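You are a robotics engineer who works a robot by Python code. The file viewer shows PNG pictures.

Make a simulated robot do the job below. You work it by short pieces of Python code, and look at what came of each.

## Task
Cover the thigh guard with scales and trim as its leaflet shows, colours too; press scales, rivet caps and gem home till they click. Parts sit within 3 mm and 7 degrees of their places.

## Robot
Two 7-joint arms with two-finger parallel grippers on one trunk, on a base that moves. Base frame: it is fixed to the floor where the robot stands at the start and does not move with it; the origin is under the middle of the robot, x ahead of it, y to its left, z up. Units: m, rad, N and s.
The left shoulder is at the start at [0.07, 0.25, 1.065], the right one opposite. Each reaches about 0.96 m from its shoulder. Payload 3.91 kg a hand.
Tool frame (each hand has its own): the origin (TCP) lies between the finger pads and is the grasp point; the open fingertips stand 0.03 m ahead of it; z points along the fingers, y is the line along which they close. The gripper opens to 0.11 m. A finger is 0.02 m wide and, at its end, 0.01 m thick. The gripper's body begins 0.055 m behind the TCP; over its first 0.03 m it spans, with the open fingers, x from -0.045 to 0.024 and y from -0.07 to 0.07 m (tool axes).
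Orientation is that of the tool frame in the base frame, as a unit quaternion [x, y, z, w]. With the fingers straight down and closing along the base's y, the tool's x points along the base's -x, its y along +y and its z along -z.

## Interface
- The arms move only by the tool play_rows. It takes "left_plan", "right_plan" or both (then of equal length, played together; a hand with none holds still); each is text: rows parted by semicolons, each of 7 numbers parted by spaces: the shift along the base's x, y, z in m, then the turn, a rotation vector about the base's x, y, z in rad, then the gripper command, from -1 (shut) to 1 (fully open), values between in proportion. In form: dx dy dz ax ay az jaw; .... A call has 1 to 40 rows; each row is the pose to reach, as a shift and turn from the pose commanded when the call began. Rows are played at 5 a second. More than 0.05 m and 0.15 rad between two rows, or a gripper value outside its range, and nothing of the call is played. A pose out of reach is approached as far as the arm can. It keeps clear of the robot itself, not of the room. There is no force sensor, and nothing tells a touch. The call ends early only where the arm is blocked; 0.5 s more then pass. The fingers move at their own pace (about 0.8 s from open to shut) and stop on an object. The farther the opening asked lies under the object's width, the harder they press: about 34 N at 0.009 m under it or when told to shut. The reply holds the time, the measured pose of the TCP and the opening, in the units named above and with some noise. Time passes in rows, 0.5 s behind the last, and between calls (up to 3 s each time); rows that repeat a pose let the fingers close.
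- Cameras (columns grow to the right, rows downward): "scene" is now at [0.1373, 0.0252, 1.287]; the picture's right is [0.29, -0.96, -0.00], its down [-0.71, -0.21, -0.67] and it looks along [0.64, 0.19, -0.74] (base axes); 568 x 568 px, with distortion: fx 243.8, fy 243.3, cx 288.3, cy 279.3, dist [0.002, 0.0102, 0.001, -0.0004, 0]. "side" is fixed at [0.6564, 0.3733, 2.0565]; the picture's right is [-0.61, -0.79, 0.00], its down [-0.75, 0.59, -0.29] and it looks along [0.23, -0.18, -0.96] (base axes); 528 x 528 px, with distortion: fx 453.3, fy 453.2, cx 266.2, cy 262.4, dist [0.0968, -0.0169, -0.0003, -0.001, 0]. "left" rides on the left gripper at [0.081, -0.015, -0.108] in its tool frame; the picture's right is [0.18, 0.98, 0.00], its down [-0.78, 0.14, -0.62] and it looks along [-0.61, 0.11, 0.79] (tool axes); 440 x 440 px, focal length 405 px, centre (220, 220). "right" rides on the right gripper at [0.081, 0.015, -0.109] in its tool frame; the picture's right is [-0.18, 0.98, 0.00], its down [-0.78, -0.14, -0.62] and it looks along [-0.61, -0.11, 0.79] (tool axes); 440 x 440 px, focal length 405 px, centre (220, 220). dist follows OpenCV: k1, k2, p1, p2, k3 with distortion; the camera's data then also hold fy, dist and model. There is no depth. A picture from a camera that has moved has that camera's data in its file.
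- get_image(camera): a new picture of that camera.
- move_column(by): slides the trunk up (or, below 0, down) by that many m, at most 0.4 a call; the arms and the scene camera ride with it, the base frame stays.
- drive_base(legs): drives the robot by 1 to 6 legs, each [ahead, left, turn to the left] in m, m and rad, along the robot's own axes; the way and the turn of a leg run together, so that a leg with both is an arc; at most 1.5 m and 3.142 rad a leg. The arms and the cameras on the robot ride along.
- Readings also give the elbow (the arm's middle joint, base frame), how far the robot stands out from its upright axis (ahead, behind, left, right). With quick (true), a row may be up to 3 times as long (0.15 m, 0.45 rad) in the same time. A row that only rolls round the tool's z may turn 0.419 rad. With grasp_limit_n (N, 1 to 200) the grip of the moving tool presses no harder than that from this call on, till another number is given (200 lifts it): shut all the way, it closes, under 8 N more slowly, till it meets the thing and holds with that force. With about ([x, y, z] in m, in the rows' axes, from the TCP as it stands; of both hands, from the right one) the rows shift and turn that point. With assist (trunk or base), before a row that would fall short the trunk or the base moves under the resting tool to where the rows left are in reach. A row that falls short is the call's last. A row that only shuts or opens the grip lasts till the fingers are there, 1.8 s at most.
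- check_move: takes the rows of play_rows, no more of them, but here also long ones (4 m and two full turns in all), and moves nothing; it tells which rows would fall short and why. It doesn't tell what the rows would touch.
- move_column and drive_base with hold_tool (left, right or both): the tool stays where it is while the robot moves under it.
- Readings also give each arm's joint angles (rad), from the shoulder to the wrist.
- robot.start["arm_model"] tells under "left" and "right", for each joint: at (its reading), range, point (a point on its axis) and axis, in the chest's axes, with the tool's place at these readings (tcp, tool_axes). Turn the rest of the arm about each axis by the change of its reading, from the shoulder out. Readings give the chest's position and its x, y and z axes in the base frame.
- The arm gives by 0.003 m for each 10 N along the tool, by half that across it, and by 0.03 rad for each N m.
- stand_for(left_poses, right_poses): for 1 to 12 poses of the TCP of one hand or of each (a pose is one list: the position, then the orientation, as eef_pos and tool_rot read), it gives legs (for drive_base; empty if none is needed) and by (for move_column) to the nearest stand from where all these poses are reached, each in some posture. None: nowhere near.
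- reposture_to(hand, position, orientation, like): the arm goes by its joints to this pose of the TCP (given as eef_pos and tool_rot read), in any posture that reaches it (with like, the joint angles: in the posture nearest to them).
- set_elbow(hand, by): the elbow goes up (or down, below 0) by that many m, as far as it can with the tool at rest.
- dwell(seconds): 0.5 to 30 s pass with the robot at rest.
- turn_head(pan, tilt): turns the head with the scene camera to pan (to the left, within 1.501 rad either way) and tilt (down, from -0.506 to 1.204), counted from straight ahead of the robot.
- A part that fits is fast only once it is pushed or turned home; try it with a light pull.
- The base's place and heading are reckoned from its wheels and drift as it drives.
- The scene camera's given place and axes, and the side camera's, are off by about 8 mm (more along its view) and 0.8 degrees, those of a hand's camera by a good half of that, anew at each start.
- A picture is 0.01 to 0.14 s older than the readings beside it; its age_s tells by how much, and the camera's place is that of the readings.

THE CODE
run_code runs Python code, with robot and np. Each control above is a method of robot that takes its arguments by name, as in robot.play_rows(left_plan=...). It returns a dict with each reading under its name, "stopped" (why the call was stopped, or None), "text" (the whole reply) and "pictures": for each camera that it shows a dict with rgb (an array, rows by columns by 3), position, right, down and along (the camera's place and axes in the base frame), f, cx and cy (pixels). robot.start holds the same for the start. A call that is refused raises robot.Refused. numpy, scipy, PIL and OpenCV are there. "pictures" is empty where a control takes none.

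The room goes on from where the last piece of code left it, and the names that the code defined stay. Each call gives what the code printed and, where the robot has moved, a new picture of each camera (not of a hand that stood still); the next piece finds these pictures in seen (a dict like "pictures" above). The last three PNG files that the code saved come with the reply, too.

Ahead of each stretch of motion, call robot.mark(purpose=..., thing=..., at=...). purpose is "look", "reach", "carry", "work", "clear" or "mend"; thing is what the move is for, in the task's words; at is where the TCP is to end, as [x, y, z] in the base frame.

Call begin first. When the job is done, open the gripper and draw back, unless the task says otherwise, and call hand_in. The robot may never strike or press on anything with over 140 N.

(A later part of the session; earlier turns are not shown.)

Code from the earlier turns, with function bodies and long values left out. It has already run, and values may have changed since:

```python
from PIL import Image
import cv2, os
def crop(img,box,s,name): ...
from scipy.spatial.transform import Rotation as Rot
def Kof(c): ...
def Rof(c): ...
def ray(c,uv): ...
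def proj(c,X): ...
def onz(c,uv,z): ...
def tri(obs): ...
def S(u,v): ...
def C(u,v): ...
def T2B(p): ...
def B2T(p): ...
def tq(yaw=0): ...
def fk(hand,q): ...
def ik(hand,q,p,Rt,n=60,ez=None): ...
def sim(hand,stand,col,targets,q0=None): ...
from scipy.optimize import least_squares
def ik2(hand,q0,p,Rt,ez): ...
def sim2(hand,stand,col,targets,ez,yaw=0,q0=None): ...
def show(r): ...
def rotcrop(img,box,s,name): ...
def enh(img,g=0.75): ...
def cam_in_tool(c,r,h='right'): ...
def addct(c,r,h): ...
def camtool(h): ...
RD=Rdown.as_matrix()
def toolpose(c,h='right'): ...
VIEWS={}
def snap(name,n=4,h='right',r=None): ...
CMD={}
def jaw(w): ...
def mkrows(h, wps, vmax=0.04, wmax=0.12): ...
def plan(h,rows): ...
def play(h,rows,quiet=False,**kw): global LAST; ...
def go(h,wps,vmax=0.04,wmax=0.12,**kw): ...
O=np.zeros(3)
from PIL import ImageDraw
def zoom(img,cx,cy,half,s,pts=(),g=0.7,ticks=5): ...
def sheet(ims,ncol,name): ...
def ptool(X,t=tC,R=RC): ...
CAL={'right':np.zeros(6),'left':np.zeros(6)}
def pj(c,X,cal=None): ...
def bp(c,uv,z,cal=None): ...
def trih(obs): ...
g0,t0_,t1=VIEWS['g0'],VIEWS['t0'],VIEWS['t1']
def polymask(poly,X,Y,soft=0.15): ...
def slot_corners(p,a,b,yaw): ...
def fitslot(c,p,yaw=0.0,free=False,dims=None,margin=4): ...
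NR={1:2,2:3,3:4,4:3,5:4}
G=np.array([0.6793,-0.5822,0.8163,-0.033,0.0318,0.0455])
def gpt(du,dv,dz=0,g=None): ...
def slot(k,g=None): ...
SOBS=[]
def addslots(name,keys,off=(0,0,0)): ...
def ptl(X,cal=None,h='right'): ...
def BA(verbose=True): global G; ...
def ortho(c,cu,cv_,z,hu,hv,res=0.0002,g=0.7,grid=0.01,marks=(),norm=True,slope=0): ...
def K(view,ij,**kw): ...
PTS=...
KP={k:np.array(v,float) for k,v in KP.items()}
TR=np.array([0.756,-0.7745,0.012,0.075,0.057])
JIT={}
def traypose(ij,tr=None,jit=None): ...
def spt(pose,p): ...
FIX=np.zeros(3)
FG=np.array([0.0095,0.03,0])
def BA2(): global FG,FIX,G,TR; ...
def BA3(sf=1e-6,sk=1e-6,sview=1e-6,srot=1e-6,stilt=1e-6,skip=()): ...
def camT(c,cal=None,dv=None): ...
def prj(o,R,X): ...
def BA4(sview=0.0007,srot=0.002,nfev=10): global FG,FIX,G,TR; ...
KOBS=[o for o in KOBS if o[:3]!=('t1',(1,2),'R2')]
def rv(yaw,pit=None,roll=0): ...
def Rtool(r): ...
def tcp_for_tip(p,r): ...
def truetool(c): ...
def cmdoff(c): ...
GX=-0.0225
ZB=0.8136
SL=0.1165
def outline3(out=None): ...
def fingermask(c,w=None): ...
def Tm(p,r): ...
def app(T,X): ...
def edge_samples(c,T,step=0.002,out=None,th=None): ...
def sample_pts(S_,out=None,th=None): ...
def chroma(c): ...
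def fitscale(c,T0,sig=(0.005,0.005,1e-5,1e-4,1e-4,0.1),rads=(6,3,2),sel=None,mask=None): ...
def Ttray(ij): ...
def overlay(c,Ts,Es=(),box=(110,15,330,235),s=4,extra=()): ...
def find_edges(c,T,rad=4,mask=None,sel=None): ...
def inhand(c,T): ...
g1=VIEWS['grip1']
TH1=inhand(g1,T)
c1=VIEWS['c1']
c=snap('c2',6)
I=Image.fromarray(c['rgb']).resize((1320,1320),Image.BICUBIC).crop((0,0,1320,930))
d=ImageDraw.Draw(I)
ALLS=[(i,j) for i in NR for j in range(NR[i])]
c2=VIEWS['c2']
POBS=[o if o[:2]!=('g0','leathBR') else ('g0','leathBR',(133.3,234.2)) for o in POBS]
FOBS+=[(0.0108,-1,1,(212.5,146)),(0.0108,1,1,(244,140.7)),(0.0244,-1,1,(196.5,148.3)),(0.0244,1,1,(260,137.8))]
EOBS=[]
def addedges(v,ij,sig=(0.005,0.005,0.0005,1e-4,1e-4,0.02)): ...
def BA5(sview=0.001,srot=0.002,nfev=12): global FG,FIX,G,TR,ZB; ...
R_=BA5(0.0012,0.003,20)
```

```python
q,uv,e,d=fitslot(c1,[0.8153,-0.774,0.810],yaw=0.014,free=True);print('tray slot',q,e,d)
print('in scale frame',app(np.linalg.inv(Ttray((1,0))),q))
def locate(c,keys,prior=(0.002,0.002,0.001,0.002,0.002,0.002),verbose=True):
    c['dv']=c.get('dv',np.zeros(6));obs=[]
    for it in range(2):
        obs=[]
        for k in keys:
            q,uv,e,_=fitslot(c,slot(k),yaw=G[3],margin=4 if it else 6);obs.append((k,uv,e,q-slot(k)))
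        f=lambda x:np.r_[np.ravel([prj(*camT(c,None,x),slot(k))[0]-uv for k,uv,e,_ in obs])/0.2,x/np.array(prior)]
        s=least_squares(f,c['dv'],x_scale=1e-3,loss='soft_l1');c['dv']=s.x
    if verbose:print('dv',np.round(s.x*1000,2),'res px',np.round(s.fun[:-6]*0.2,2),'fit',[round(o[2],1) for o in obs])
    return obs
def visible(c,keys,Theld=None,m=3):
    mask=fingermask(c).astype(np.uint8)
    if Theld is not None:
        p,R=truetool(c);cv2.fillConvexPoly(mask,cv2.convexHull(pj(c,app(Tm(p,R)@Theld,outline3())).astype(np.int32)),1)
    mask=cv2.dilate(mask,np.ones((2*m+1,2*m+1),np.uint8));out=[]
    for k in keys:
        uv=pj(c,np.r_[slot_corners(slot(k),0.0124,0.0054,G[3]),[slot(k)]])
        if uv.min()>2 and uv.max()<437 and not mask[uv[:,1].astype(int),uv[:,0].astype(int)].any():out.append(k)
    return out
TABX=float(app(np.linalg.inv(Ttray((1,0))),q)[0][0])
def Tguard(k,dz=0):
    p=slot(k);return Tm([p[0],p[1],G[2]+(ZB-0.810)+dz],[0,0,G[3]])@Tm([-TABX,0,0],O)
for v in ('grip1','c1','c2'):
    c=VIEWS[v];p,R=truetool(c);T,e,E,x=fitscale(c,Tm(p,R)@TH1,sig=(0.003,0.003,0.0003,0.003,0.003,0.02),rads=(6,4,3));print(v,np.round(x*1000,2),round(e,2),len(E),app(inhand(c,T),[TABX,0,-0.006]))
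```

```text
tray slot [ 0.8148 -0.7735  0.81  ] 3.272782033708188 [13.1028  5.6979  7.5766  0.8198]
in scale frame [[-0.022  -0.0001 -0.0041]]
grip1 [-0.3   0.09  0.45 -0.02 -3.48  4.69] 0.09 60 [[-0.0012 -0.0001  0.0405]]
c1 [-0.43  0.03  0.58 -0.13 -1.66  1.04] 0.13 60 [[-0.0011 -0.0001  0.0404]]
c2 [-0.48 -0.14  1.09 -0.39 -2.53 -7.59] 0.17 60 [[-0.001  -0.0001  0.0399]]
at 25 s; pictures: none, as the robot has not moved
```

```python
def held(c,TH0,sig=(0.003,0.003,0.0002,0.002,0.002,0.01),sel=None):
    p,R=truetool(c);T,e,E,x=fitscale(c,Tm(p,R)@TH0,sig=sig,rads=(5,3,3),sel=sel);print('held',np.round(x*1000,2),round(e,2),len(E));return inhand(c,T),T,E
c=VIEWS['c1'];THc,_,_=held(c,TH1)
def cmd_for(c,Tt):
    # command that takes the tool from its true pose in view c to the pose Tt
    p,R=truetool(c);h=c['hand'];Rc=Rtool(CMD[h][1]);dR=Tt[:3,:3]@R.T
    return CMD[h][0]+(Tt[:3,3]-p),Rot.from_matrix(dR@Rc@RD.T).as_rotvec()
locate(c2,[(1,0),(1,1),(2,1),(3,1),(3,2)])
Tt=Tguard((1,0),0.011)@np.linalg.inv(THc);pc,rc_=cmd_for(c2,Tt);print(Tt[:3,3],pc,rc_)
robot.mark(purpose='carry',thing='blue scale',at=list(T2B(Tt[:3,3])))
r=go('right',[(pc+[0,-0.008,0.008],rc_,-1,2),(pc,rc_,-1,1),(pc,rc_,-1,1)])
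c=snap('hv1',6);ks=visible(c,ALLS,THc);print(ks)
def guardview(c,name='a.png',Ts=(),keys=None):
    I=Image.fromarray(enh(c['rgb'],0.7)).resize((1320,1320),Image.BICUBIC).crop((0,0,1320,930));d=ImageDraw.Draw(I)
    for k in (ALLS if keys is None else keys):
        uv=(pj(c,slot_corners(slot(k),0.0124,0.0054,G[3]))+.5)*3;d.polygon([tuple(p) for p in uv],outline='cyan')
    for T in Ts:
        uv=(pj(c,app(T,outline3()))+.5)*3;d.polygon([tuple(p) for p in uv],outline='red')
    I.save(name)
c['dv']=c2['dv'].copy();locate(c,ks)
THh,T,E=held(c,THc)
def taberr(T,k):
    D=np.linalg.inv(Tguard(k))@T;tab=np.array([TABX,0,-0.008]);return (app(D,tab)[0]-tab)*1000,Rot.from_matrix(D[:3,:3]).as_rotvec()
print('tab error mm, rot',taberr(T,(1,0)),'true tool',truetool(c)[0],'cmd',CMD['right'][0])
guardview(c,Ts=[T])
```

```text
held [-0.4   0.02  0.34 -0.06 -0.52  1.2 ] 0.14 60
dv [ 0.76  1.85  0.44  0.51  0.25 -0.25] res px [-0.09  0.02  0.14  0.03 -0.   -0.01  0.03 -0.01 -0.07 -0.03] fit [np.float64(3.0), np.float64(2.9), np.float64(1.9), np.float64(1.7), np.float64(2.6)]
[ 0.6152 -0.6077  0.8696] [ 0.6169 -0.6093  0.868 ] [-0.0059  0.1006 -0.034 ]
t 26.3 stopped None T [ 0.6181 -0.6087  0.8686] w 0.0108 elbow [ 0.391 -0.875  1.136] q [-0.29  1.32 -0.24  2.34  1.09 -1.44  0.91] chest z 1.2451
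hv1 tool [ 0.6174 -0.6088  0.8681] rot [-0.0012  0.0976 -0.0397] cmd-meas [-0.5034 -0.475  -0.1111] [-0.0047  0.003   0.0058]
[(1, 1), (2, 2), (3, 2)]
dv [-0.38  1.42  0.11  0.45  0.25 -0.07] res px [-0.03  0.01  0.09  0.04 -0.05 -0.05] fit [np.float64(2.5), np.float64(2.2), np.float64(2.1)]
held [-0.34 -0.15  1.05 -0.01 -1.25 -6.5 ] 0.13 60
tab error mm, rot (array([ 1.5731,  0.4162, 10.6067]), array([-0.    , -0.0028, -0.0115])) true tool [ 0.617  -0.6073  0.8682] cmd [ 0.6169 -0.6093  0.868 ]
at 26 s; pictures: scene, right, side, a.png
```

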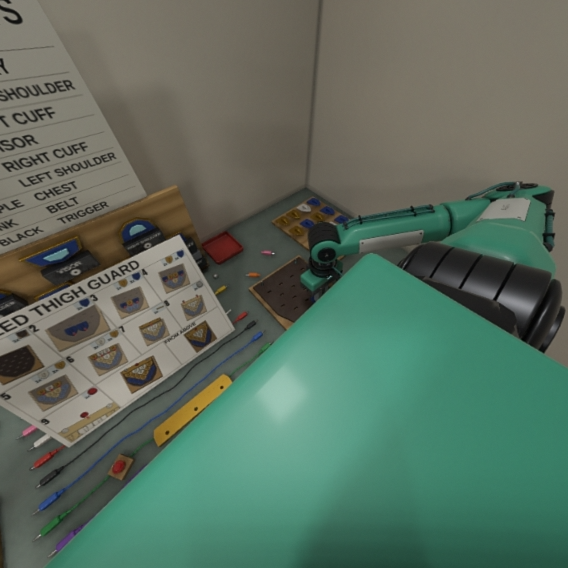

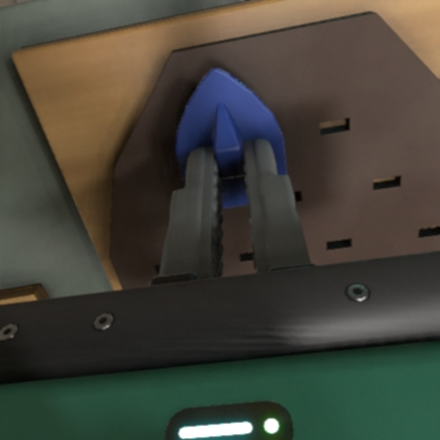

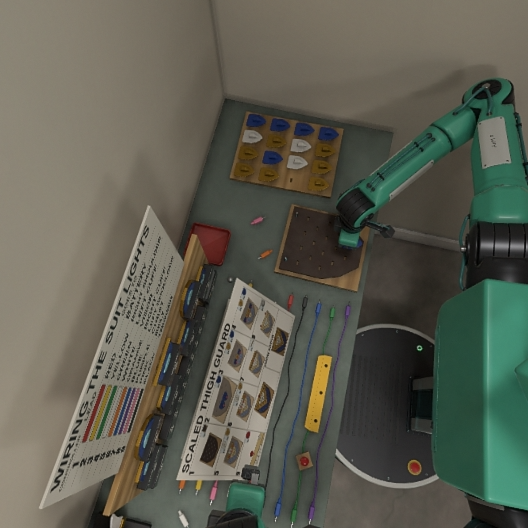

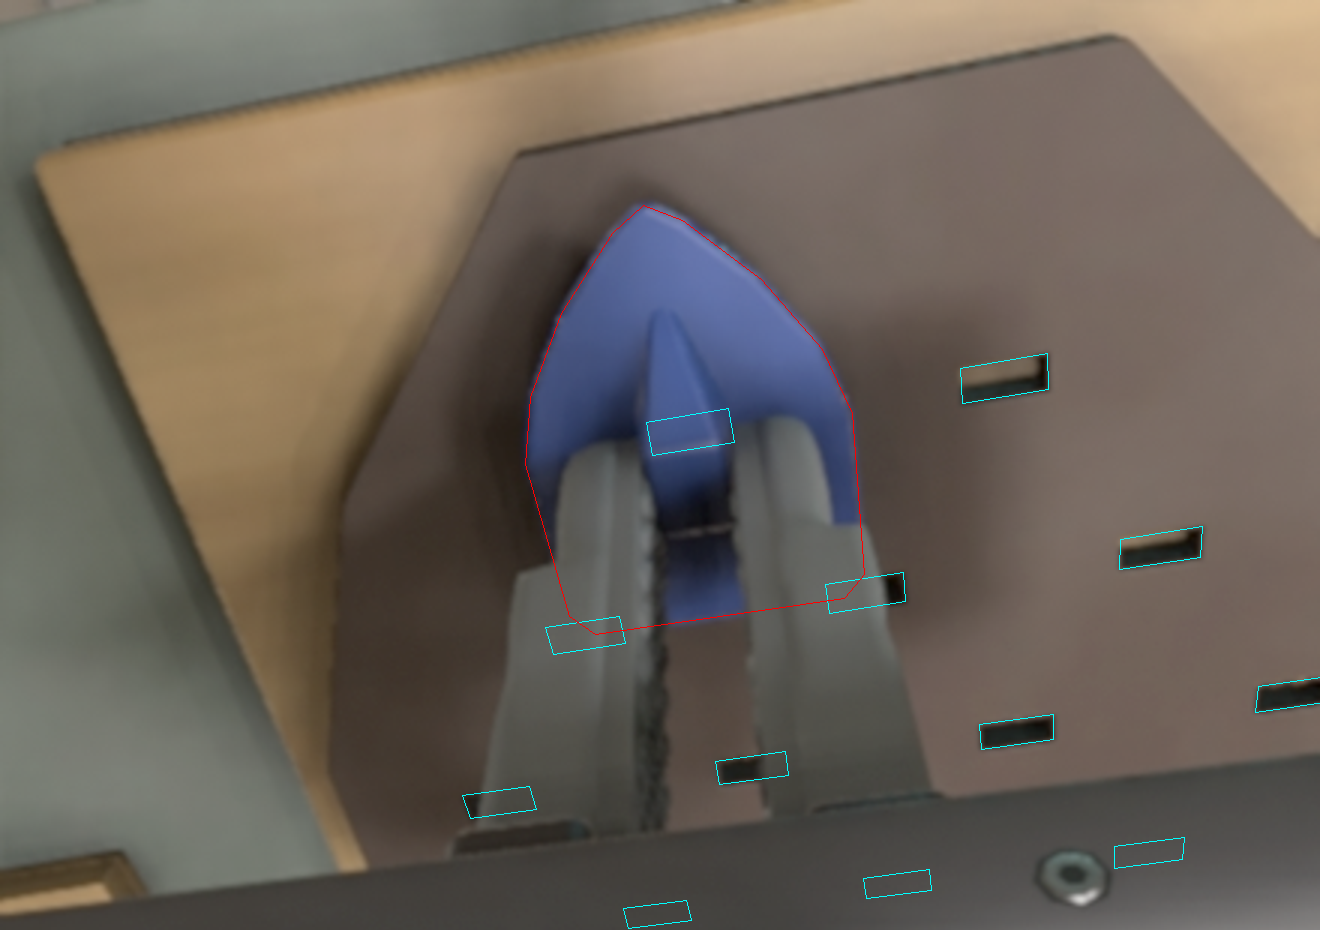

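```python
def status(c,k,TH_,keys=None,dv0=None,prior=(0.002,0.002,0.0007,0.002,0.002,0.002)):
    if dv0 is not None:c['dv']=dv0.copy()
    ks=visible(c,keys or ALLS,TH_);locate(c,ks,prior)
    p,R=truetool(c);T=Tm(p,R)@TH_;e,rr=taberr(T,k)
    print(ks,'tab err mm',np.round(e,2),'rot',np.round(rr,4),'cmd-true',np.round((CMD['right'][0]-p)*1000,2));return T,e
hv=VIEWS['hv1']
Tt=Tguard((1,0),0.003)@np.linalg.inv(THc);pc,rc_=cmd_for(hv,Tt);print(pc,rc_)
r=go('right',[(pc+[0,0,0.006],rc_,-1,1),(pc,rc_,-1,2)])
c=snap('in1',5);T,e=status(c,(1,0),THc,dv0=hv['dv']);held(c,THc)
guardview(c,Ts=[T])
```

```text
[ 0.6151 -0.6096  0.8614] [-0.0061  0.1022 -0.0289]
t 27.3 stopped None T [ 0.6154 -0.6093  0.862 ] w 0.0108 elbow [ 0.391 -0.876  1.135] q [-0.28  1.31 -0.26  2.33  1.08 -1.44  0.9 ] chest z 1.245
in1 tool [ 0.6166 -0.6094  0.8629] rot [-0.005   0.1075 -0.0302] cmd-meas [-1.5339 -0.2372 -1.4755] [-0.0011 -0.0053  0.0013]
dv [-1.58  1.42 -0.    0.21  0.18  0.13] res px [-0.   -0.01  0.    0.  ] fit [np.float64(2.7), np.float64(2.3)]
[(1, 1), (2, 2)] tab err mm [-0.5  -0.43  4.29] rot [-0.0036  0.0082  0.0049] cmd-true [ 0.07 -1.69 -1.46]
held [-0.22 -0.15  1.18 -0.09 -1.36 -6.26] 0.13 60
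at 27 s; pictures: scene, right, side, a.png
```

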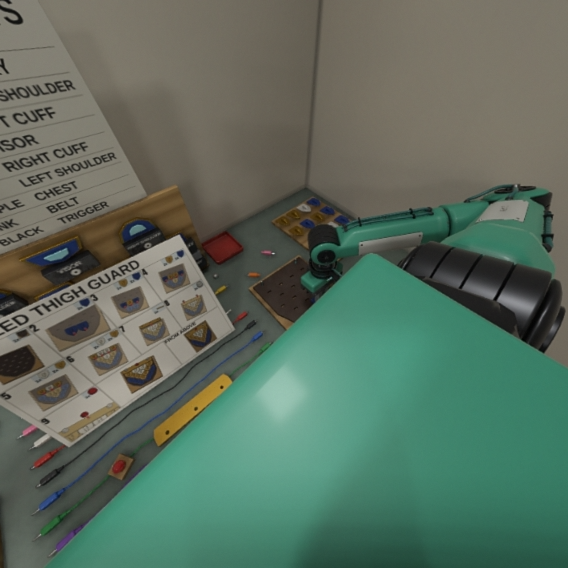

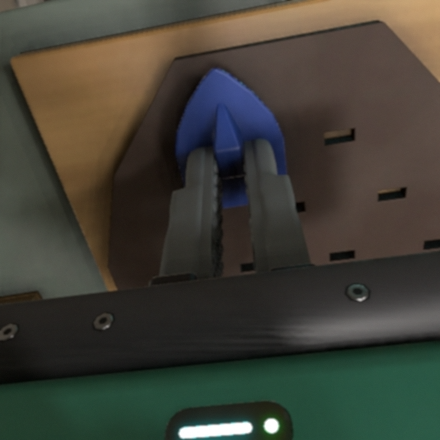

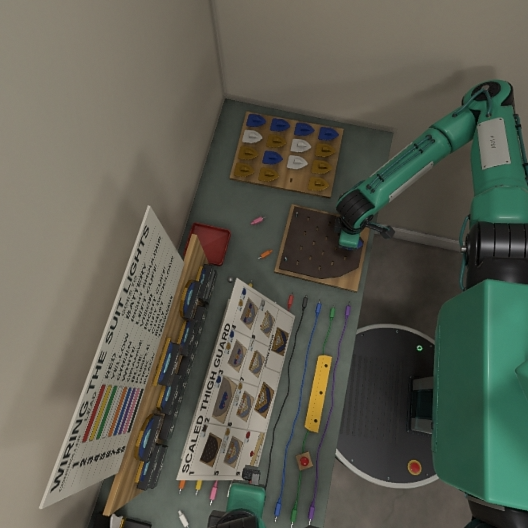

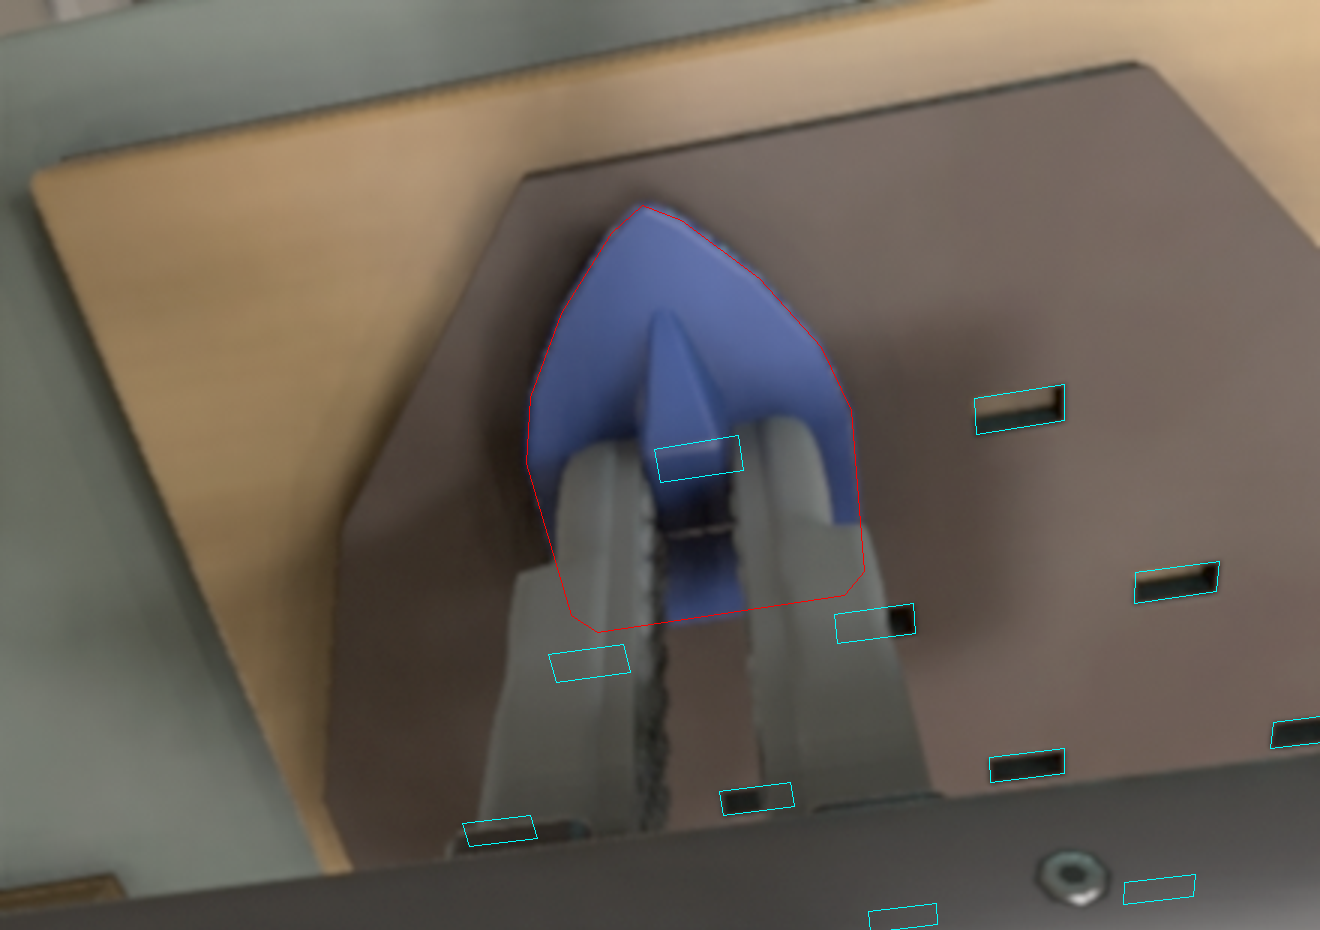

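```python
robot.mark(purpose='work',thing='blue scale',at=list(T2B([0.6152,-0.6077,0.858])))
p0,r0,_=CMD['right']
r=go('right',[(p0+[0.0003,0.0003,-0.004],r0,-1,2)])
c=snap('in2',5);T,e=status(c,(1,0),THc,dv0=VIEWS['in1']['dv']);held(c,THc)
guardview(c,Ts=[T])
```

```text
t 28.1 stopped None T [ 0.6147 -0.6073  0.8579] w 0.0108 elbow [ 0.391 -0.875  1.129] q [-0.27  1.29 -0.27  2.33  1.07 -1.46  0.9 ] chest z 1.2451
in2 tool [ 0.616  -0.6087  0.8583] rot [-0.0056  0.1108 -0.0298] cmd-meas [-0.6153 -0.6438 -0.8309] [-0.0005 -0.0087  0.0009]
dv [-0.99  1.31  0.29  0.43 -0.26 -0.21] res px [-0.   -0.06  0.01  0.07] fit [np.float64(2.4), np.float64(2.4)]
[(1, 1), (2, 2)] tab err mm [-0.61  0.16 -0.02] rot [-0.004   0.0111  0.0049] cmd-true [ 0.34 -2.   -1.14]
held [-0.07 -0.28  1.15 -0.06 -1.48 -6.56] 0.13 60
at 28 s; pictures: scene, right, side, a.png
```

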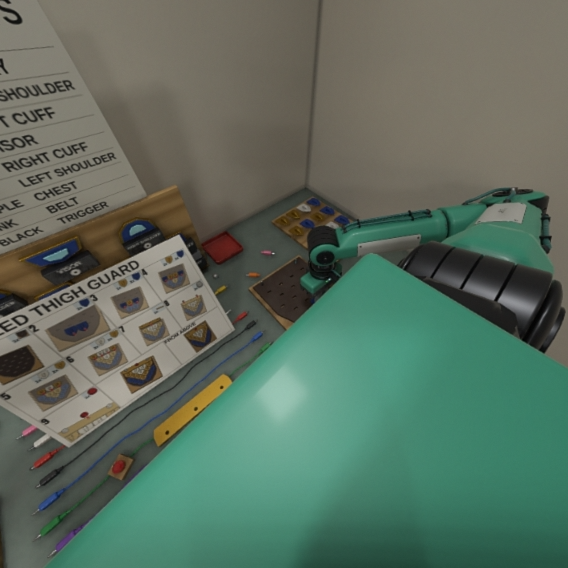

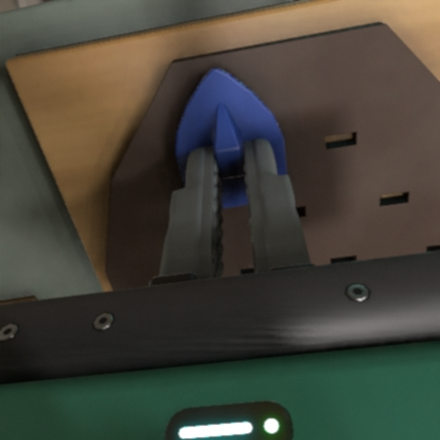

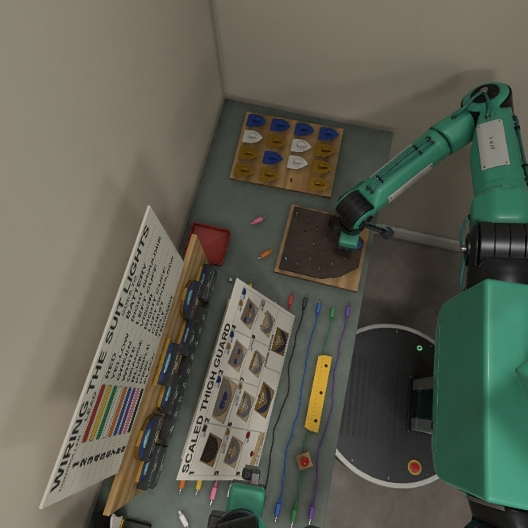

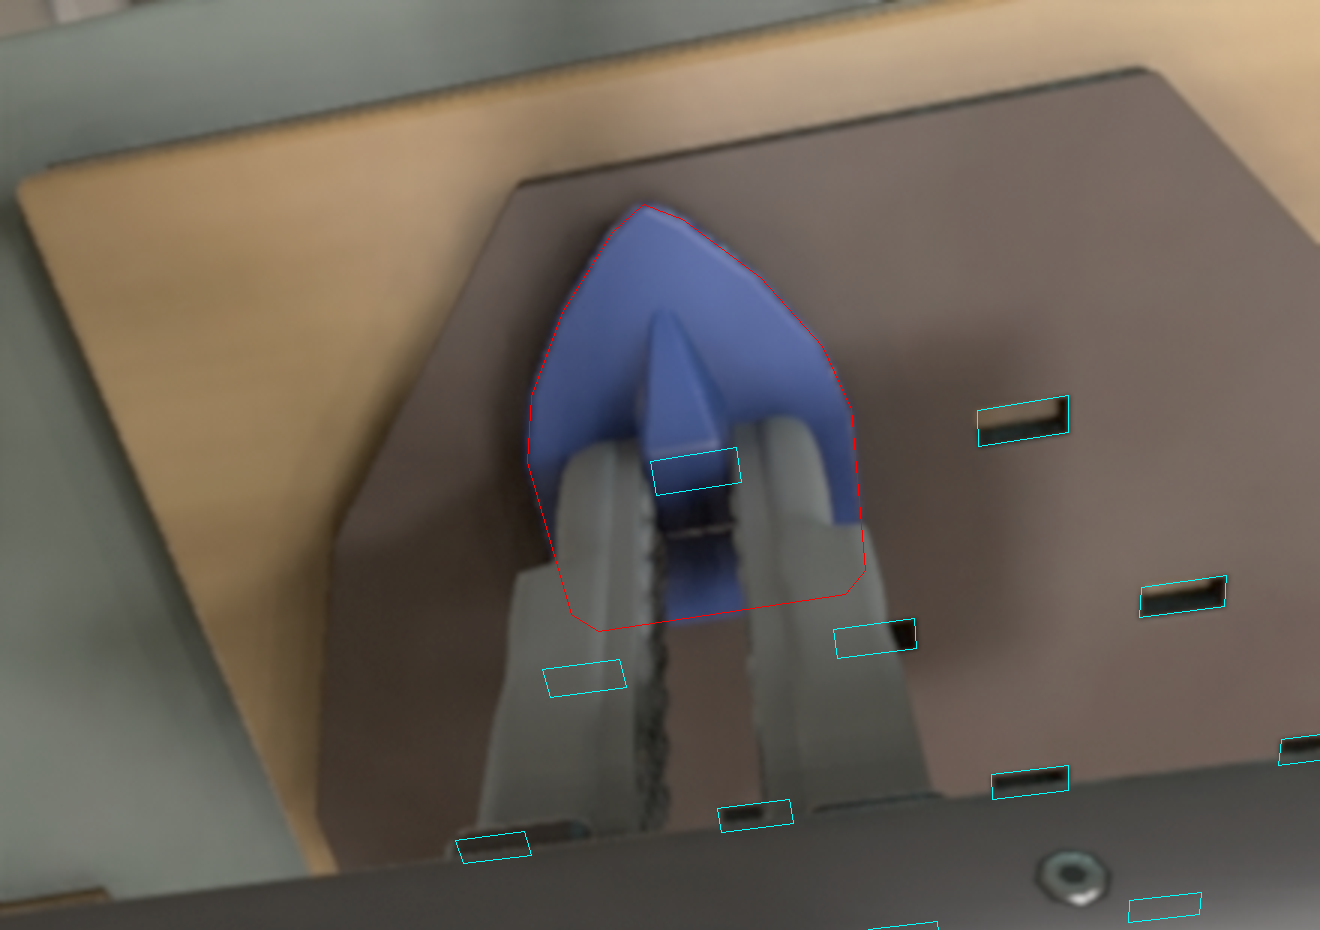

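```python
p0,r0,_=CMD['right'];PSEAT=p0.copy()
r=go('right',[(p0+[0.0003,0,-0.005],r0,-1,2)])
c=snap('in3',5);T,e=status(c,(1,0),THc,dv0=VIEWS['in2']['dv']);held(c,THc)
sheet([zoom(VIEWS[v]['rgbf'],260,150,110,4) for v in('in2','in3')],2,'a.png')
```

```text
t 28.7 stopped None T [ 0.6148 -0.6074  0.8578] w 0.0108 elbow [ 0.39  -0.875  1.128] q [-0.26  1.29 -0.27  2.32  1.08 -1.46  0.89] chest z 1.2445
in3 tool [ 0.6159 -0.6086  0.8582] rot [-0.0062  0.1119 -0.0296] cmd-meas [-0.2578 -0.7166 -5.745 ] [ 0.0001 -0.0097  0.0007]
dv [-0.94  1.38  0.25  0.41 -0.22 -0.43] res px [ 0.02 -0.07 -0.02  0.08] fit [np.float64(2.3), np.float64(2.4)]
[(1, 1), (2, 2)] tab err mm [-0.68  0.26 -0.15] rot [-0.0047  0.0122  0.005 ] cmd-true [ 0.66 -2.12 -6.  ]
held [ 0.06 -0.35  1.18 -0.07 -1.34 -5.53] 0.13 60
at 29 s; pictures: scene, side, a.png
```

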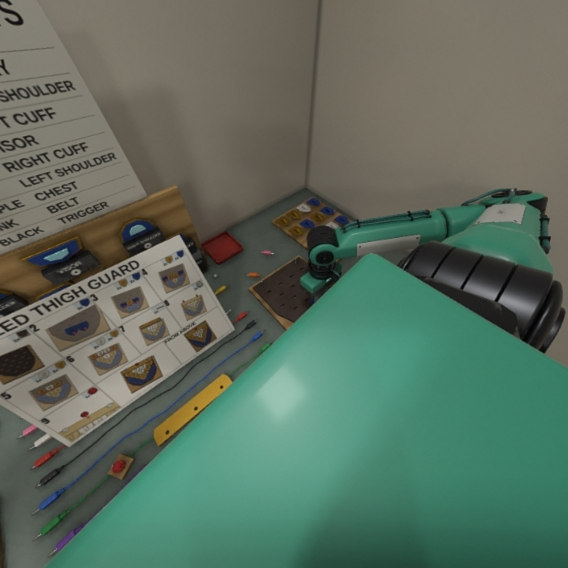

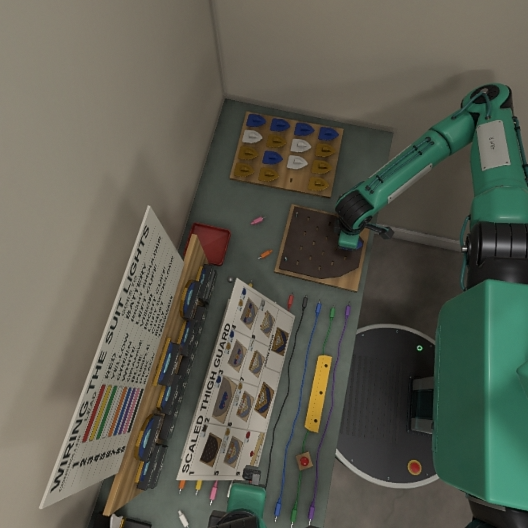

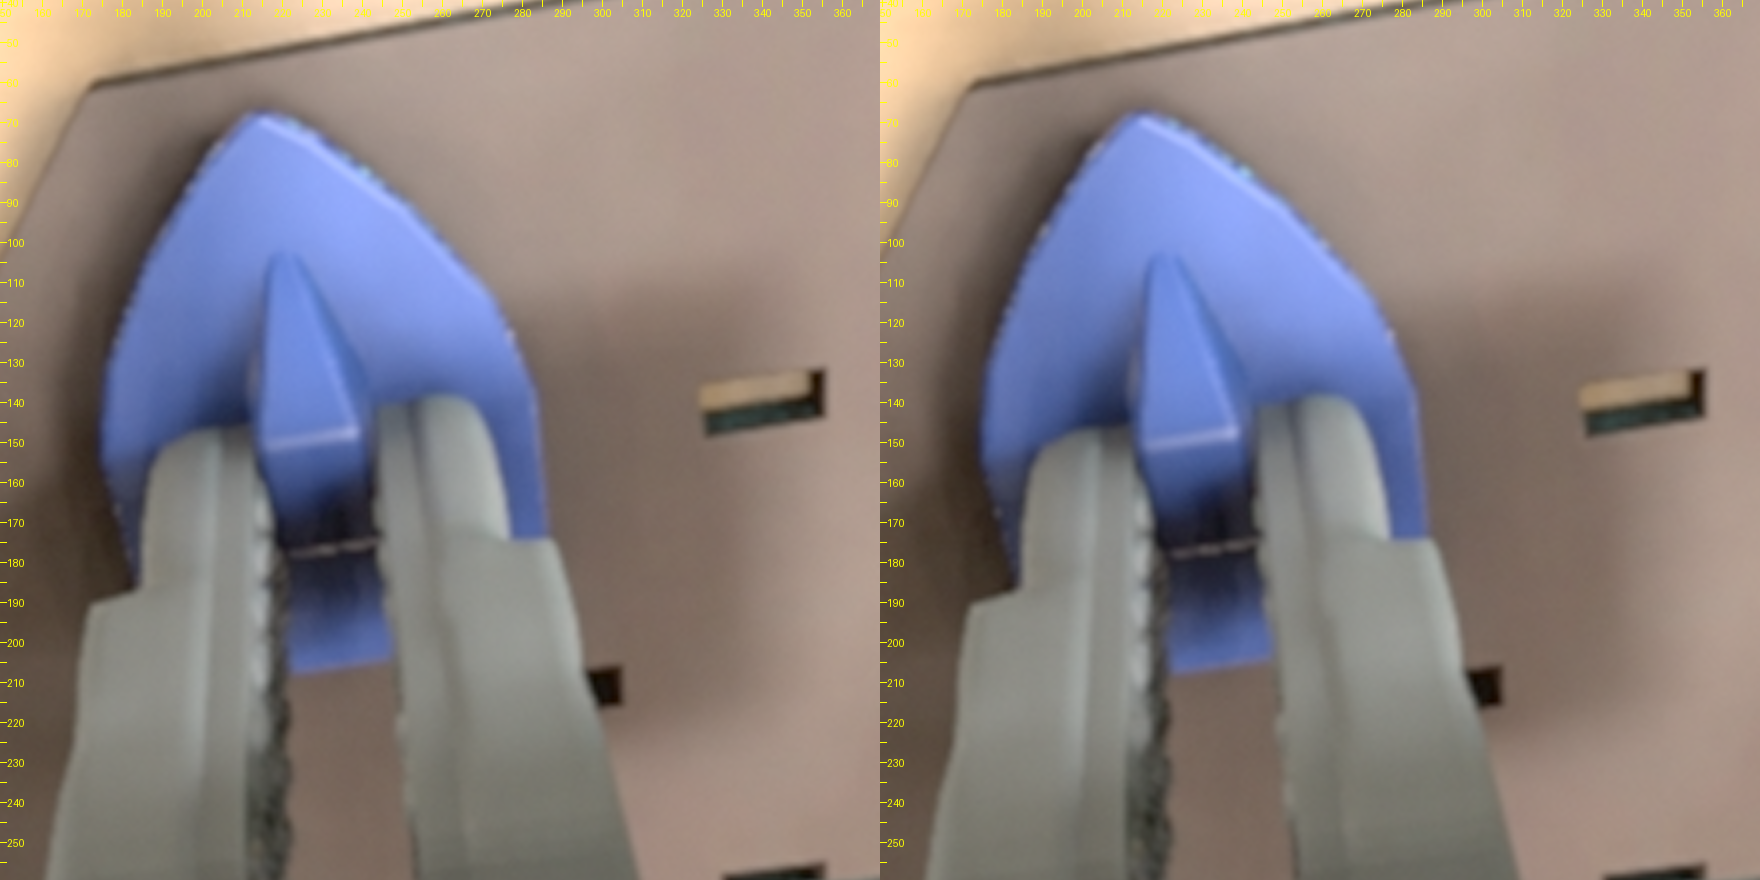

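```python
p0,r0,_=CMD['right']
r=go('right',[(np.array([p0[0],p0[1],0.8583+0.0025]),r0,-1,2)])
c=snap('pull1',5);T,e=status(c,(1,0),THc,dv0=VIEWS['in3']['dv']);held(c,THc)
sheet([zoom(VIEWS[v]['rgbf'],260,150,110,4) for v in('in3','pull1')],2,'a.png')
```

```text
t 29.6 stopped None T [ 0.6159 -0.6096  0.859 ] w 0.0108 elbow [ 0.39  -0.875  1.132] q [-0.28  1.3  -0.26  2.33  1.08 -1.45  0.89] chest z 1.2425
pull1 tool [ 0.617  -0.6094  0.8591] rot [-0.0064  0.1087 -0.027 ] cmd-meas [-1.2721  0.046   1.7138] [ 0.0003 -0.0065 -0.0019]
dv [-2.14  2.    0.04  0.33  0.09 -1.11] res px [ 0.09 -0.1  -0.09  0.11] fit [np.float64(2.4), np.float64(2.2)]
[(1, 1), (2, 2)] tab err mm [-0.78  0.04  0.52] rot [-0.0048  0.0093  0.0069] cmd-true [ 0.89 -1.92  1.69]
held [ 0.19 -0.32  1.01 -0.08 -0.43 -4.87] 0.09 60
at 30 s; pictures: scene, side, a.png
```

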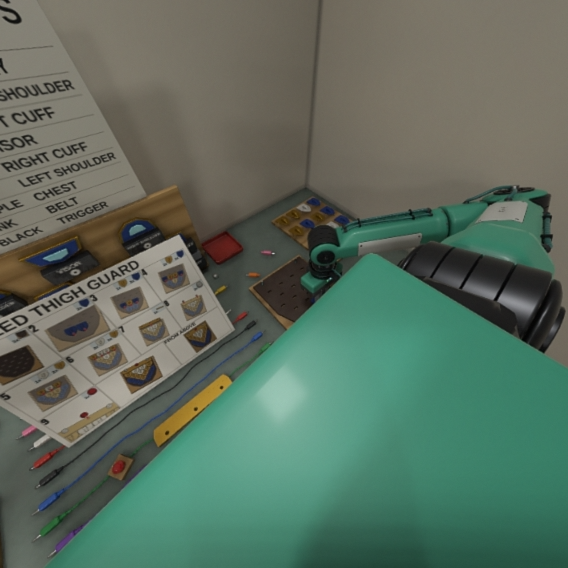

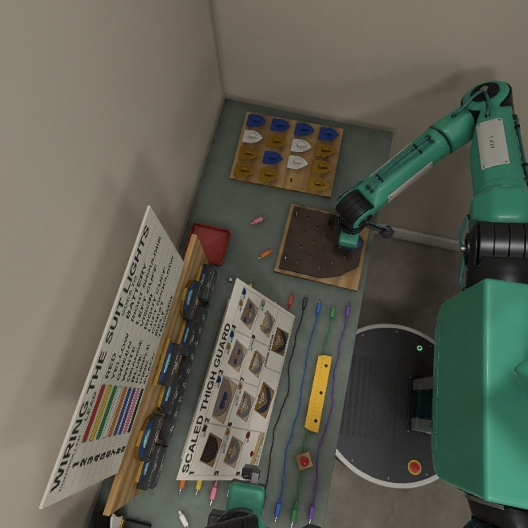

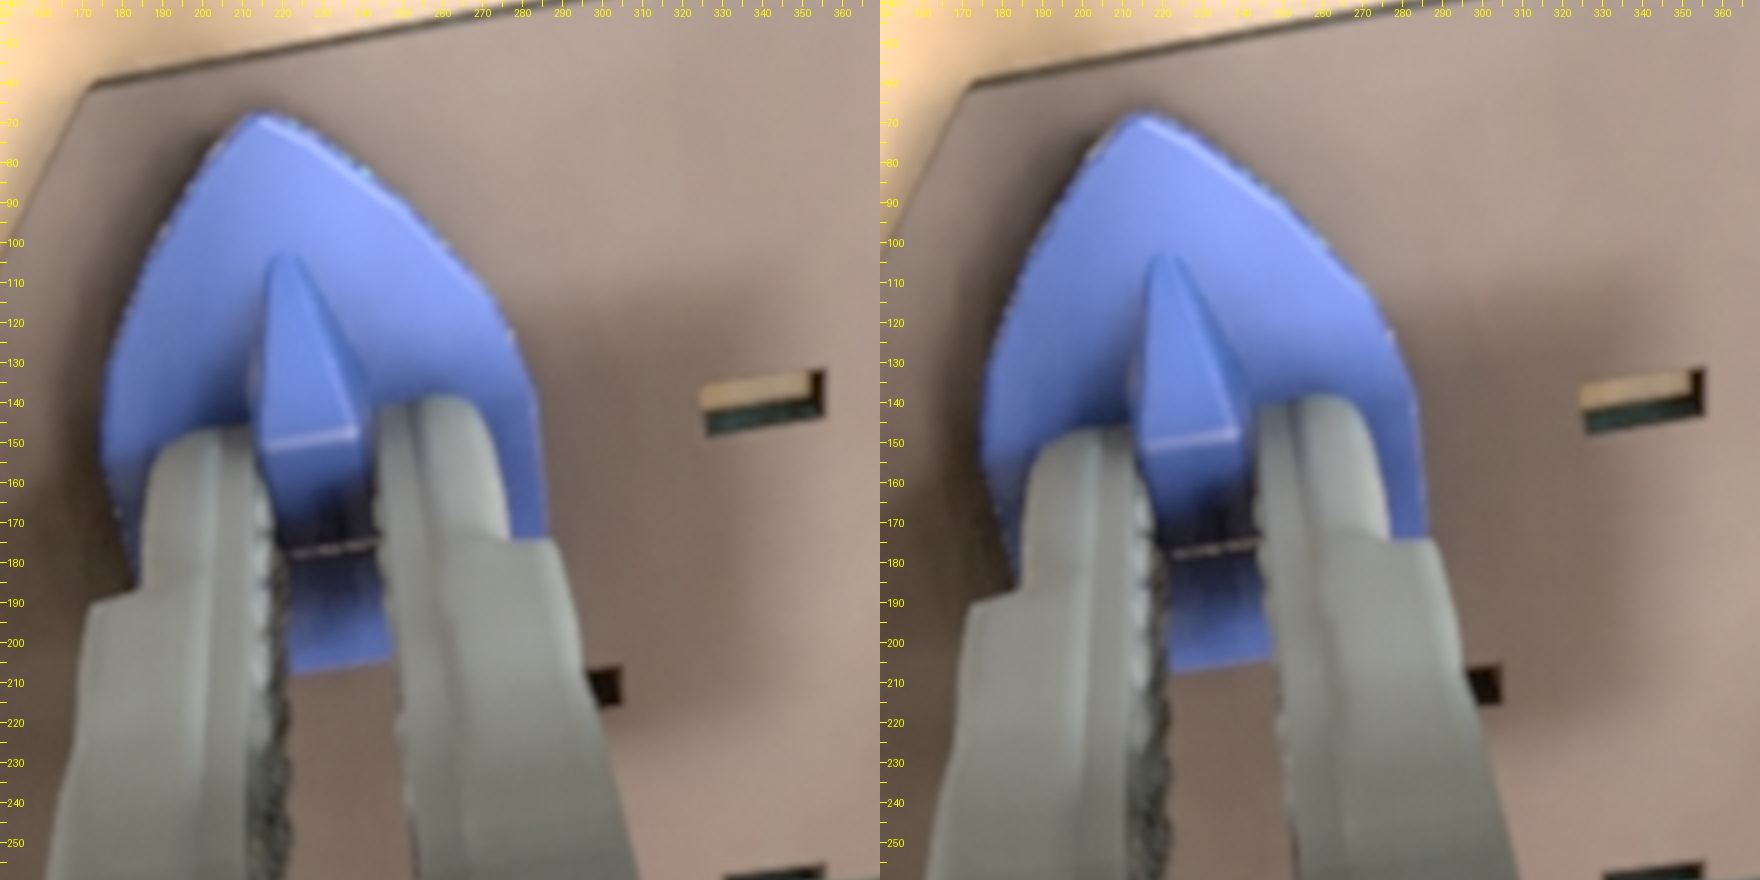

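```python
def shift(a,b,box):
    x0,y0,x1,y1=box;A=cv2.GaussianBlur(a['rgbf'].mean(2).astype(np.float32),(0,0),0.8);B=cv2.GaussianBlur(b['rgbf'].mean(2).astype(np.float32),(0,0),0.8)
    try:
        W=np.array([[1,0,x0],[0,1,y0]],np.float32);cc,W=cv2.findTransformECC(A[y0:y1,x0:x1],B,W,cv2.MOTION_TRANSLATION,(3,100,1e-6),None,1)
        return np.round([W[0,2]-x0,W[1,2]-y0,cc],2)
    except Exception as ex: return None
for a,b in (('in1','in2'),('in2','in3'),('in3','pull1')):
    print(a,b,[shift(VIEWS[a],VIEWS[b],bx) for bx in [(315,125,365,155),(370,185,420,212),(2,45,35,80),(2,2,60,22),(205,95,240,160)]])
sheet([zoom(VIEWS[v]['rgbf'],60,50,60,6) for v in('in3','pull1')],2,'a.png')
```

```text
in1 in2 [array([1.42, 3.82, 0.99]), array([2.26, 4.69, 1.  ]), array([-4.6 ,  2.5 ,  0.99]), array([-0.11,  0.52,  0.99]), array([0.01, 0.04, 1.  ])]
in2 in3 [array([0.07, 0.09, 1.  ]), array([0.12, 0.15, 1.  ]), array([ 0.28, -0.09,  1.  ]), array([ 0.56, -0.02,  1.  ]), array([-0.03,  0.03,  1.  ])]
in3 pull1 [array([-0.03, -0.34,  1.  ]), array([-0.28, -0.59,  1.  ]), array([-0.73, -0.2 ,  1.  ]), array([-0.98, -3.96,  0.81]), array([0.01, 0.09, 1.  ])]
at 30 s; pictures: a.png
```

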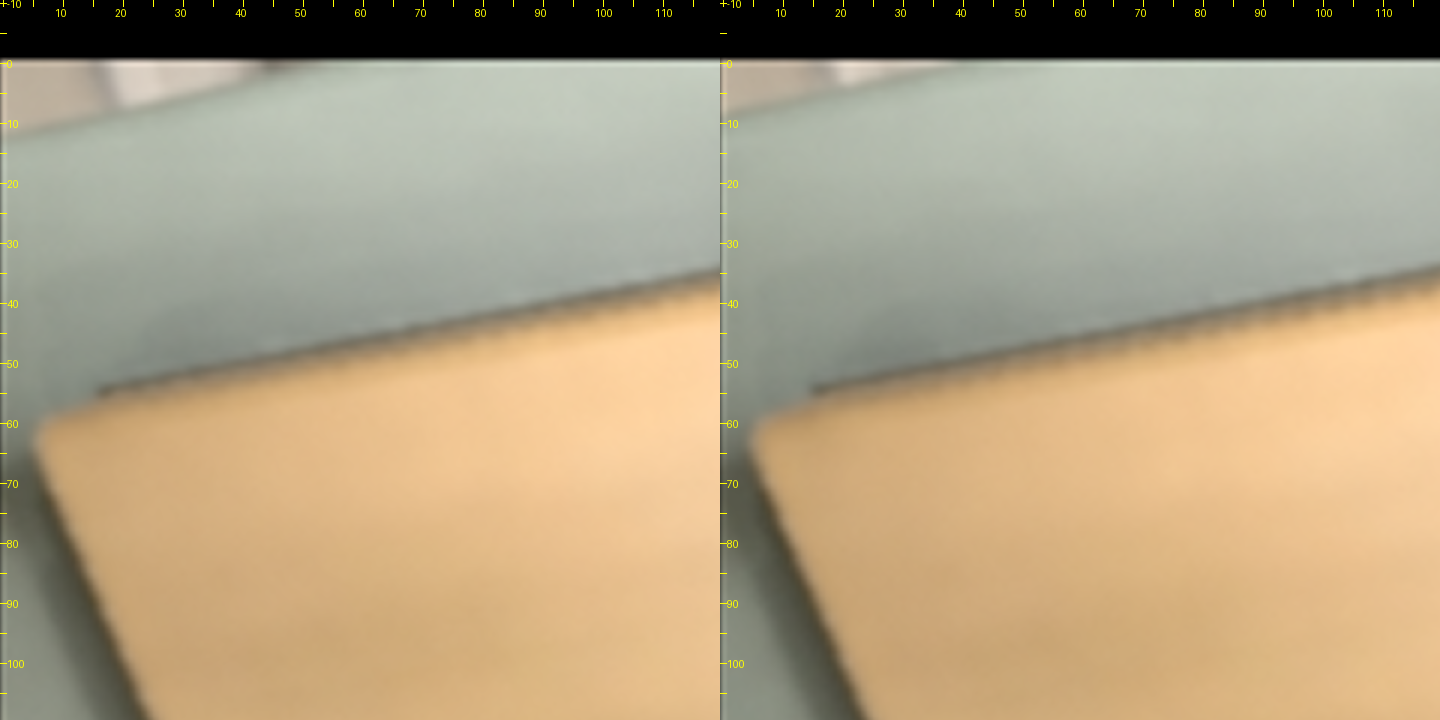

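```python
from scipy.interpolate import CubicSpline
def flow(h,pts,r1,j1,vmax=0.045,jspan=(0.15,0.7),rspan=(0.1,0.85),nmin=3,rad=0.025):
    # rounded polyline from the commanded pose through pts, eased in and out
    p0,r0,j0=CMD[h];P_=[np.array(p0,float)]+[np.array(p,float) for p in pts];dense=[P_[0]]
    for i in range(1,len(P_)-1):
        a,b,c=P_[i-1],P_[i],P_[i+1];la,lc=np.linalg.norm(a-b),np.linalg.norm(c-b)
        ra=min(rad,la*0.5);rc=min(rad*1.5,lc*0.5);A=b+(a-b)/la*ra;C_=b+(c-b)/lc*rc
        dense+=[(1-t)**2*A+2*t*(1-t)*b+t*t*C_ for t in np.linspace(0,1,9)]
    dense.append(P_[-1]);dense=np.array(dense);s=np.r_[0,np.cumsum(np.linalg.norm(np.diff(dense,axis=0),axis=1))];L=s[-1]
    R0,R1=Rot.from_rotvec(r0),Rot.from_rotvec(r1);d=(R1*R0.inv()).as_rotvec()
    ease=lambda t:t-np.sin(2*np.pi*t)/(2*np.pi)*0.75
    ramp=lambda x,sp:float(np.clip((x-sp[0])/(sp[1]-sp[0]),0,1))
    for n in range(nmin,41):
        t=np.arange(n+1)/n;f=ease(t);P2_=np.array([[np.interp(x*L,s,dense[:,k]) for k in range(3)] for x in f])
        rr=np.array([ramp(x,rspan) for x in t])
        if np.linalg.norm(np.diff(P2_,axis=0),axis=1).max()<=vmax and np.diff(rr).max()*np.linalg.norm(d)<=0.14:break
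    return [(P2_[k],Rot.from_rotvec(rr[k]*d)*R0,j0+ramp(t[k],jspan)*(j1-j0)) for k in range(1,n+1)]
def withcmd(h,state,fn):
    old=CMD[h];CMD[h]=state
    try:return fn()
    finally:CMD[h]=old
def grasp_pose(T,pit=None,gap=0.0018):
    yaw=np.arctan2(T[1,0],T[0,0]);r=rv(yaw,pit);tip=app(T,[GX,0,-SL*GX+gap])[0]
    return Tm(tcp_for_tip(tip,r),Rtool(r))
ZT=0.897
def to_tray(ij,pit=None,dv_=0.0,roll=0.0):
    h='right';p0,r0,_=CMD[h];Tg=grasp_pose(Ttray(ij),pit);ph=Tg[:3,3]+[0,dv_,0.024];r1=rv(TR[2],pit,roll)
    jo=jaw(0.026);pz=np.array([p0[0],p0[1],p0[2]-0.001])
    robot.mark(purpose='clear',thing='scale',at=list(T2B([p0[0],p0[1],ZT])))
    play(h,[(pz,Rot.from_rotvec(r0),jo)]*2)
    robot.mark(purpose='reach',thing=COL[ij]+' scale',at=list(T2B(Tg[:3,3])))
    return play(h,flow(h,[[p0[0],p0[1],ZT-0.005],[ph[0],ph[1],ZT-0.005],ph],r1,jo))
COL={(i,j):{'G':'gold','B':'blue','W':'white'}[s[j]] for i,s in enumerate(['GGGB','BWWB','GBGB','GGWB']) for j in range(4)}
def look_tray(name,ij):
    c=snap(name,5);T,e,E,x=fitscale(c,Ttray(ij),sig=(0.005,0.005,0.0001,1e-4,1e-4,0.02),rads=(8,5,3));print('scale offset',np.round(x*1000,2),'err',round(e,2),len(E))
    overlay(c,[T],[E],box=(70,0,370,300),s=3).save('a.png');return c,T
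PLACED={(1,0):'blue'}
r=to_tray((2,1));c,Ts=look_tray('h2',(2,1))
```

```text
t 30.3 stopped None T [ 0.6154 -0.6099  0.86  ] w 0.0255 elbow [ 0.39  -0.876  1.136] q [-0.29  1.31 -0.26  2.33  1.07 -1.43  0.9 ] chest z 1.2441
t 34.4 stopped None T [ 0.895  -0.8305  0.8739] w 0.0255 elbow [ 0.544 -0.811  1.067] q [ 0.6   0.99 -0.46  1.21  1.05 -1.69 -0.02] chest z 1.2436
h2 tool [ 0.8939 -0.8314  0.8732] rot [0.0004 0.1007 0.0102] cmd-meas [ 0.9529  1.1786 -1.0977] [-0.0012 -0.0007  0.0061]
scale offset [-1.52 -0.97 -0.08 -0.    0.    0.45] err 0.14 71
at 34 s; pictures: scene, right, side, a.png
```

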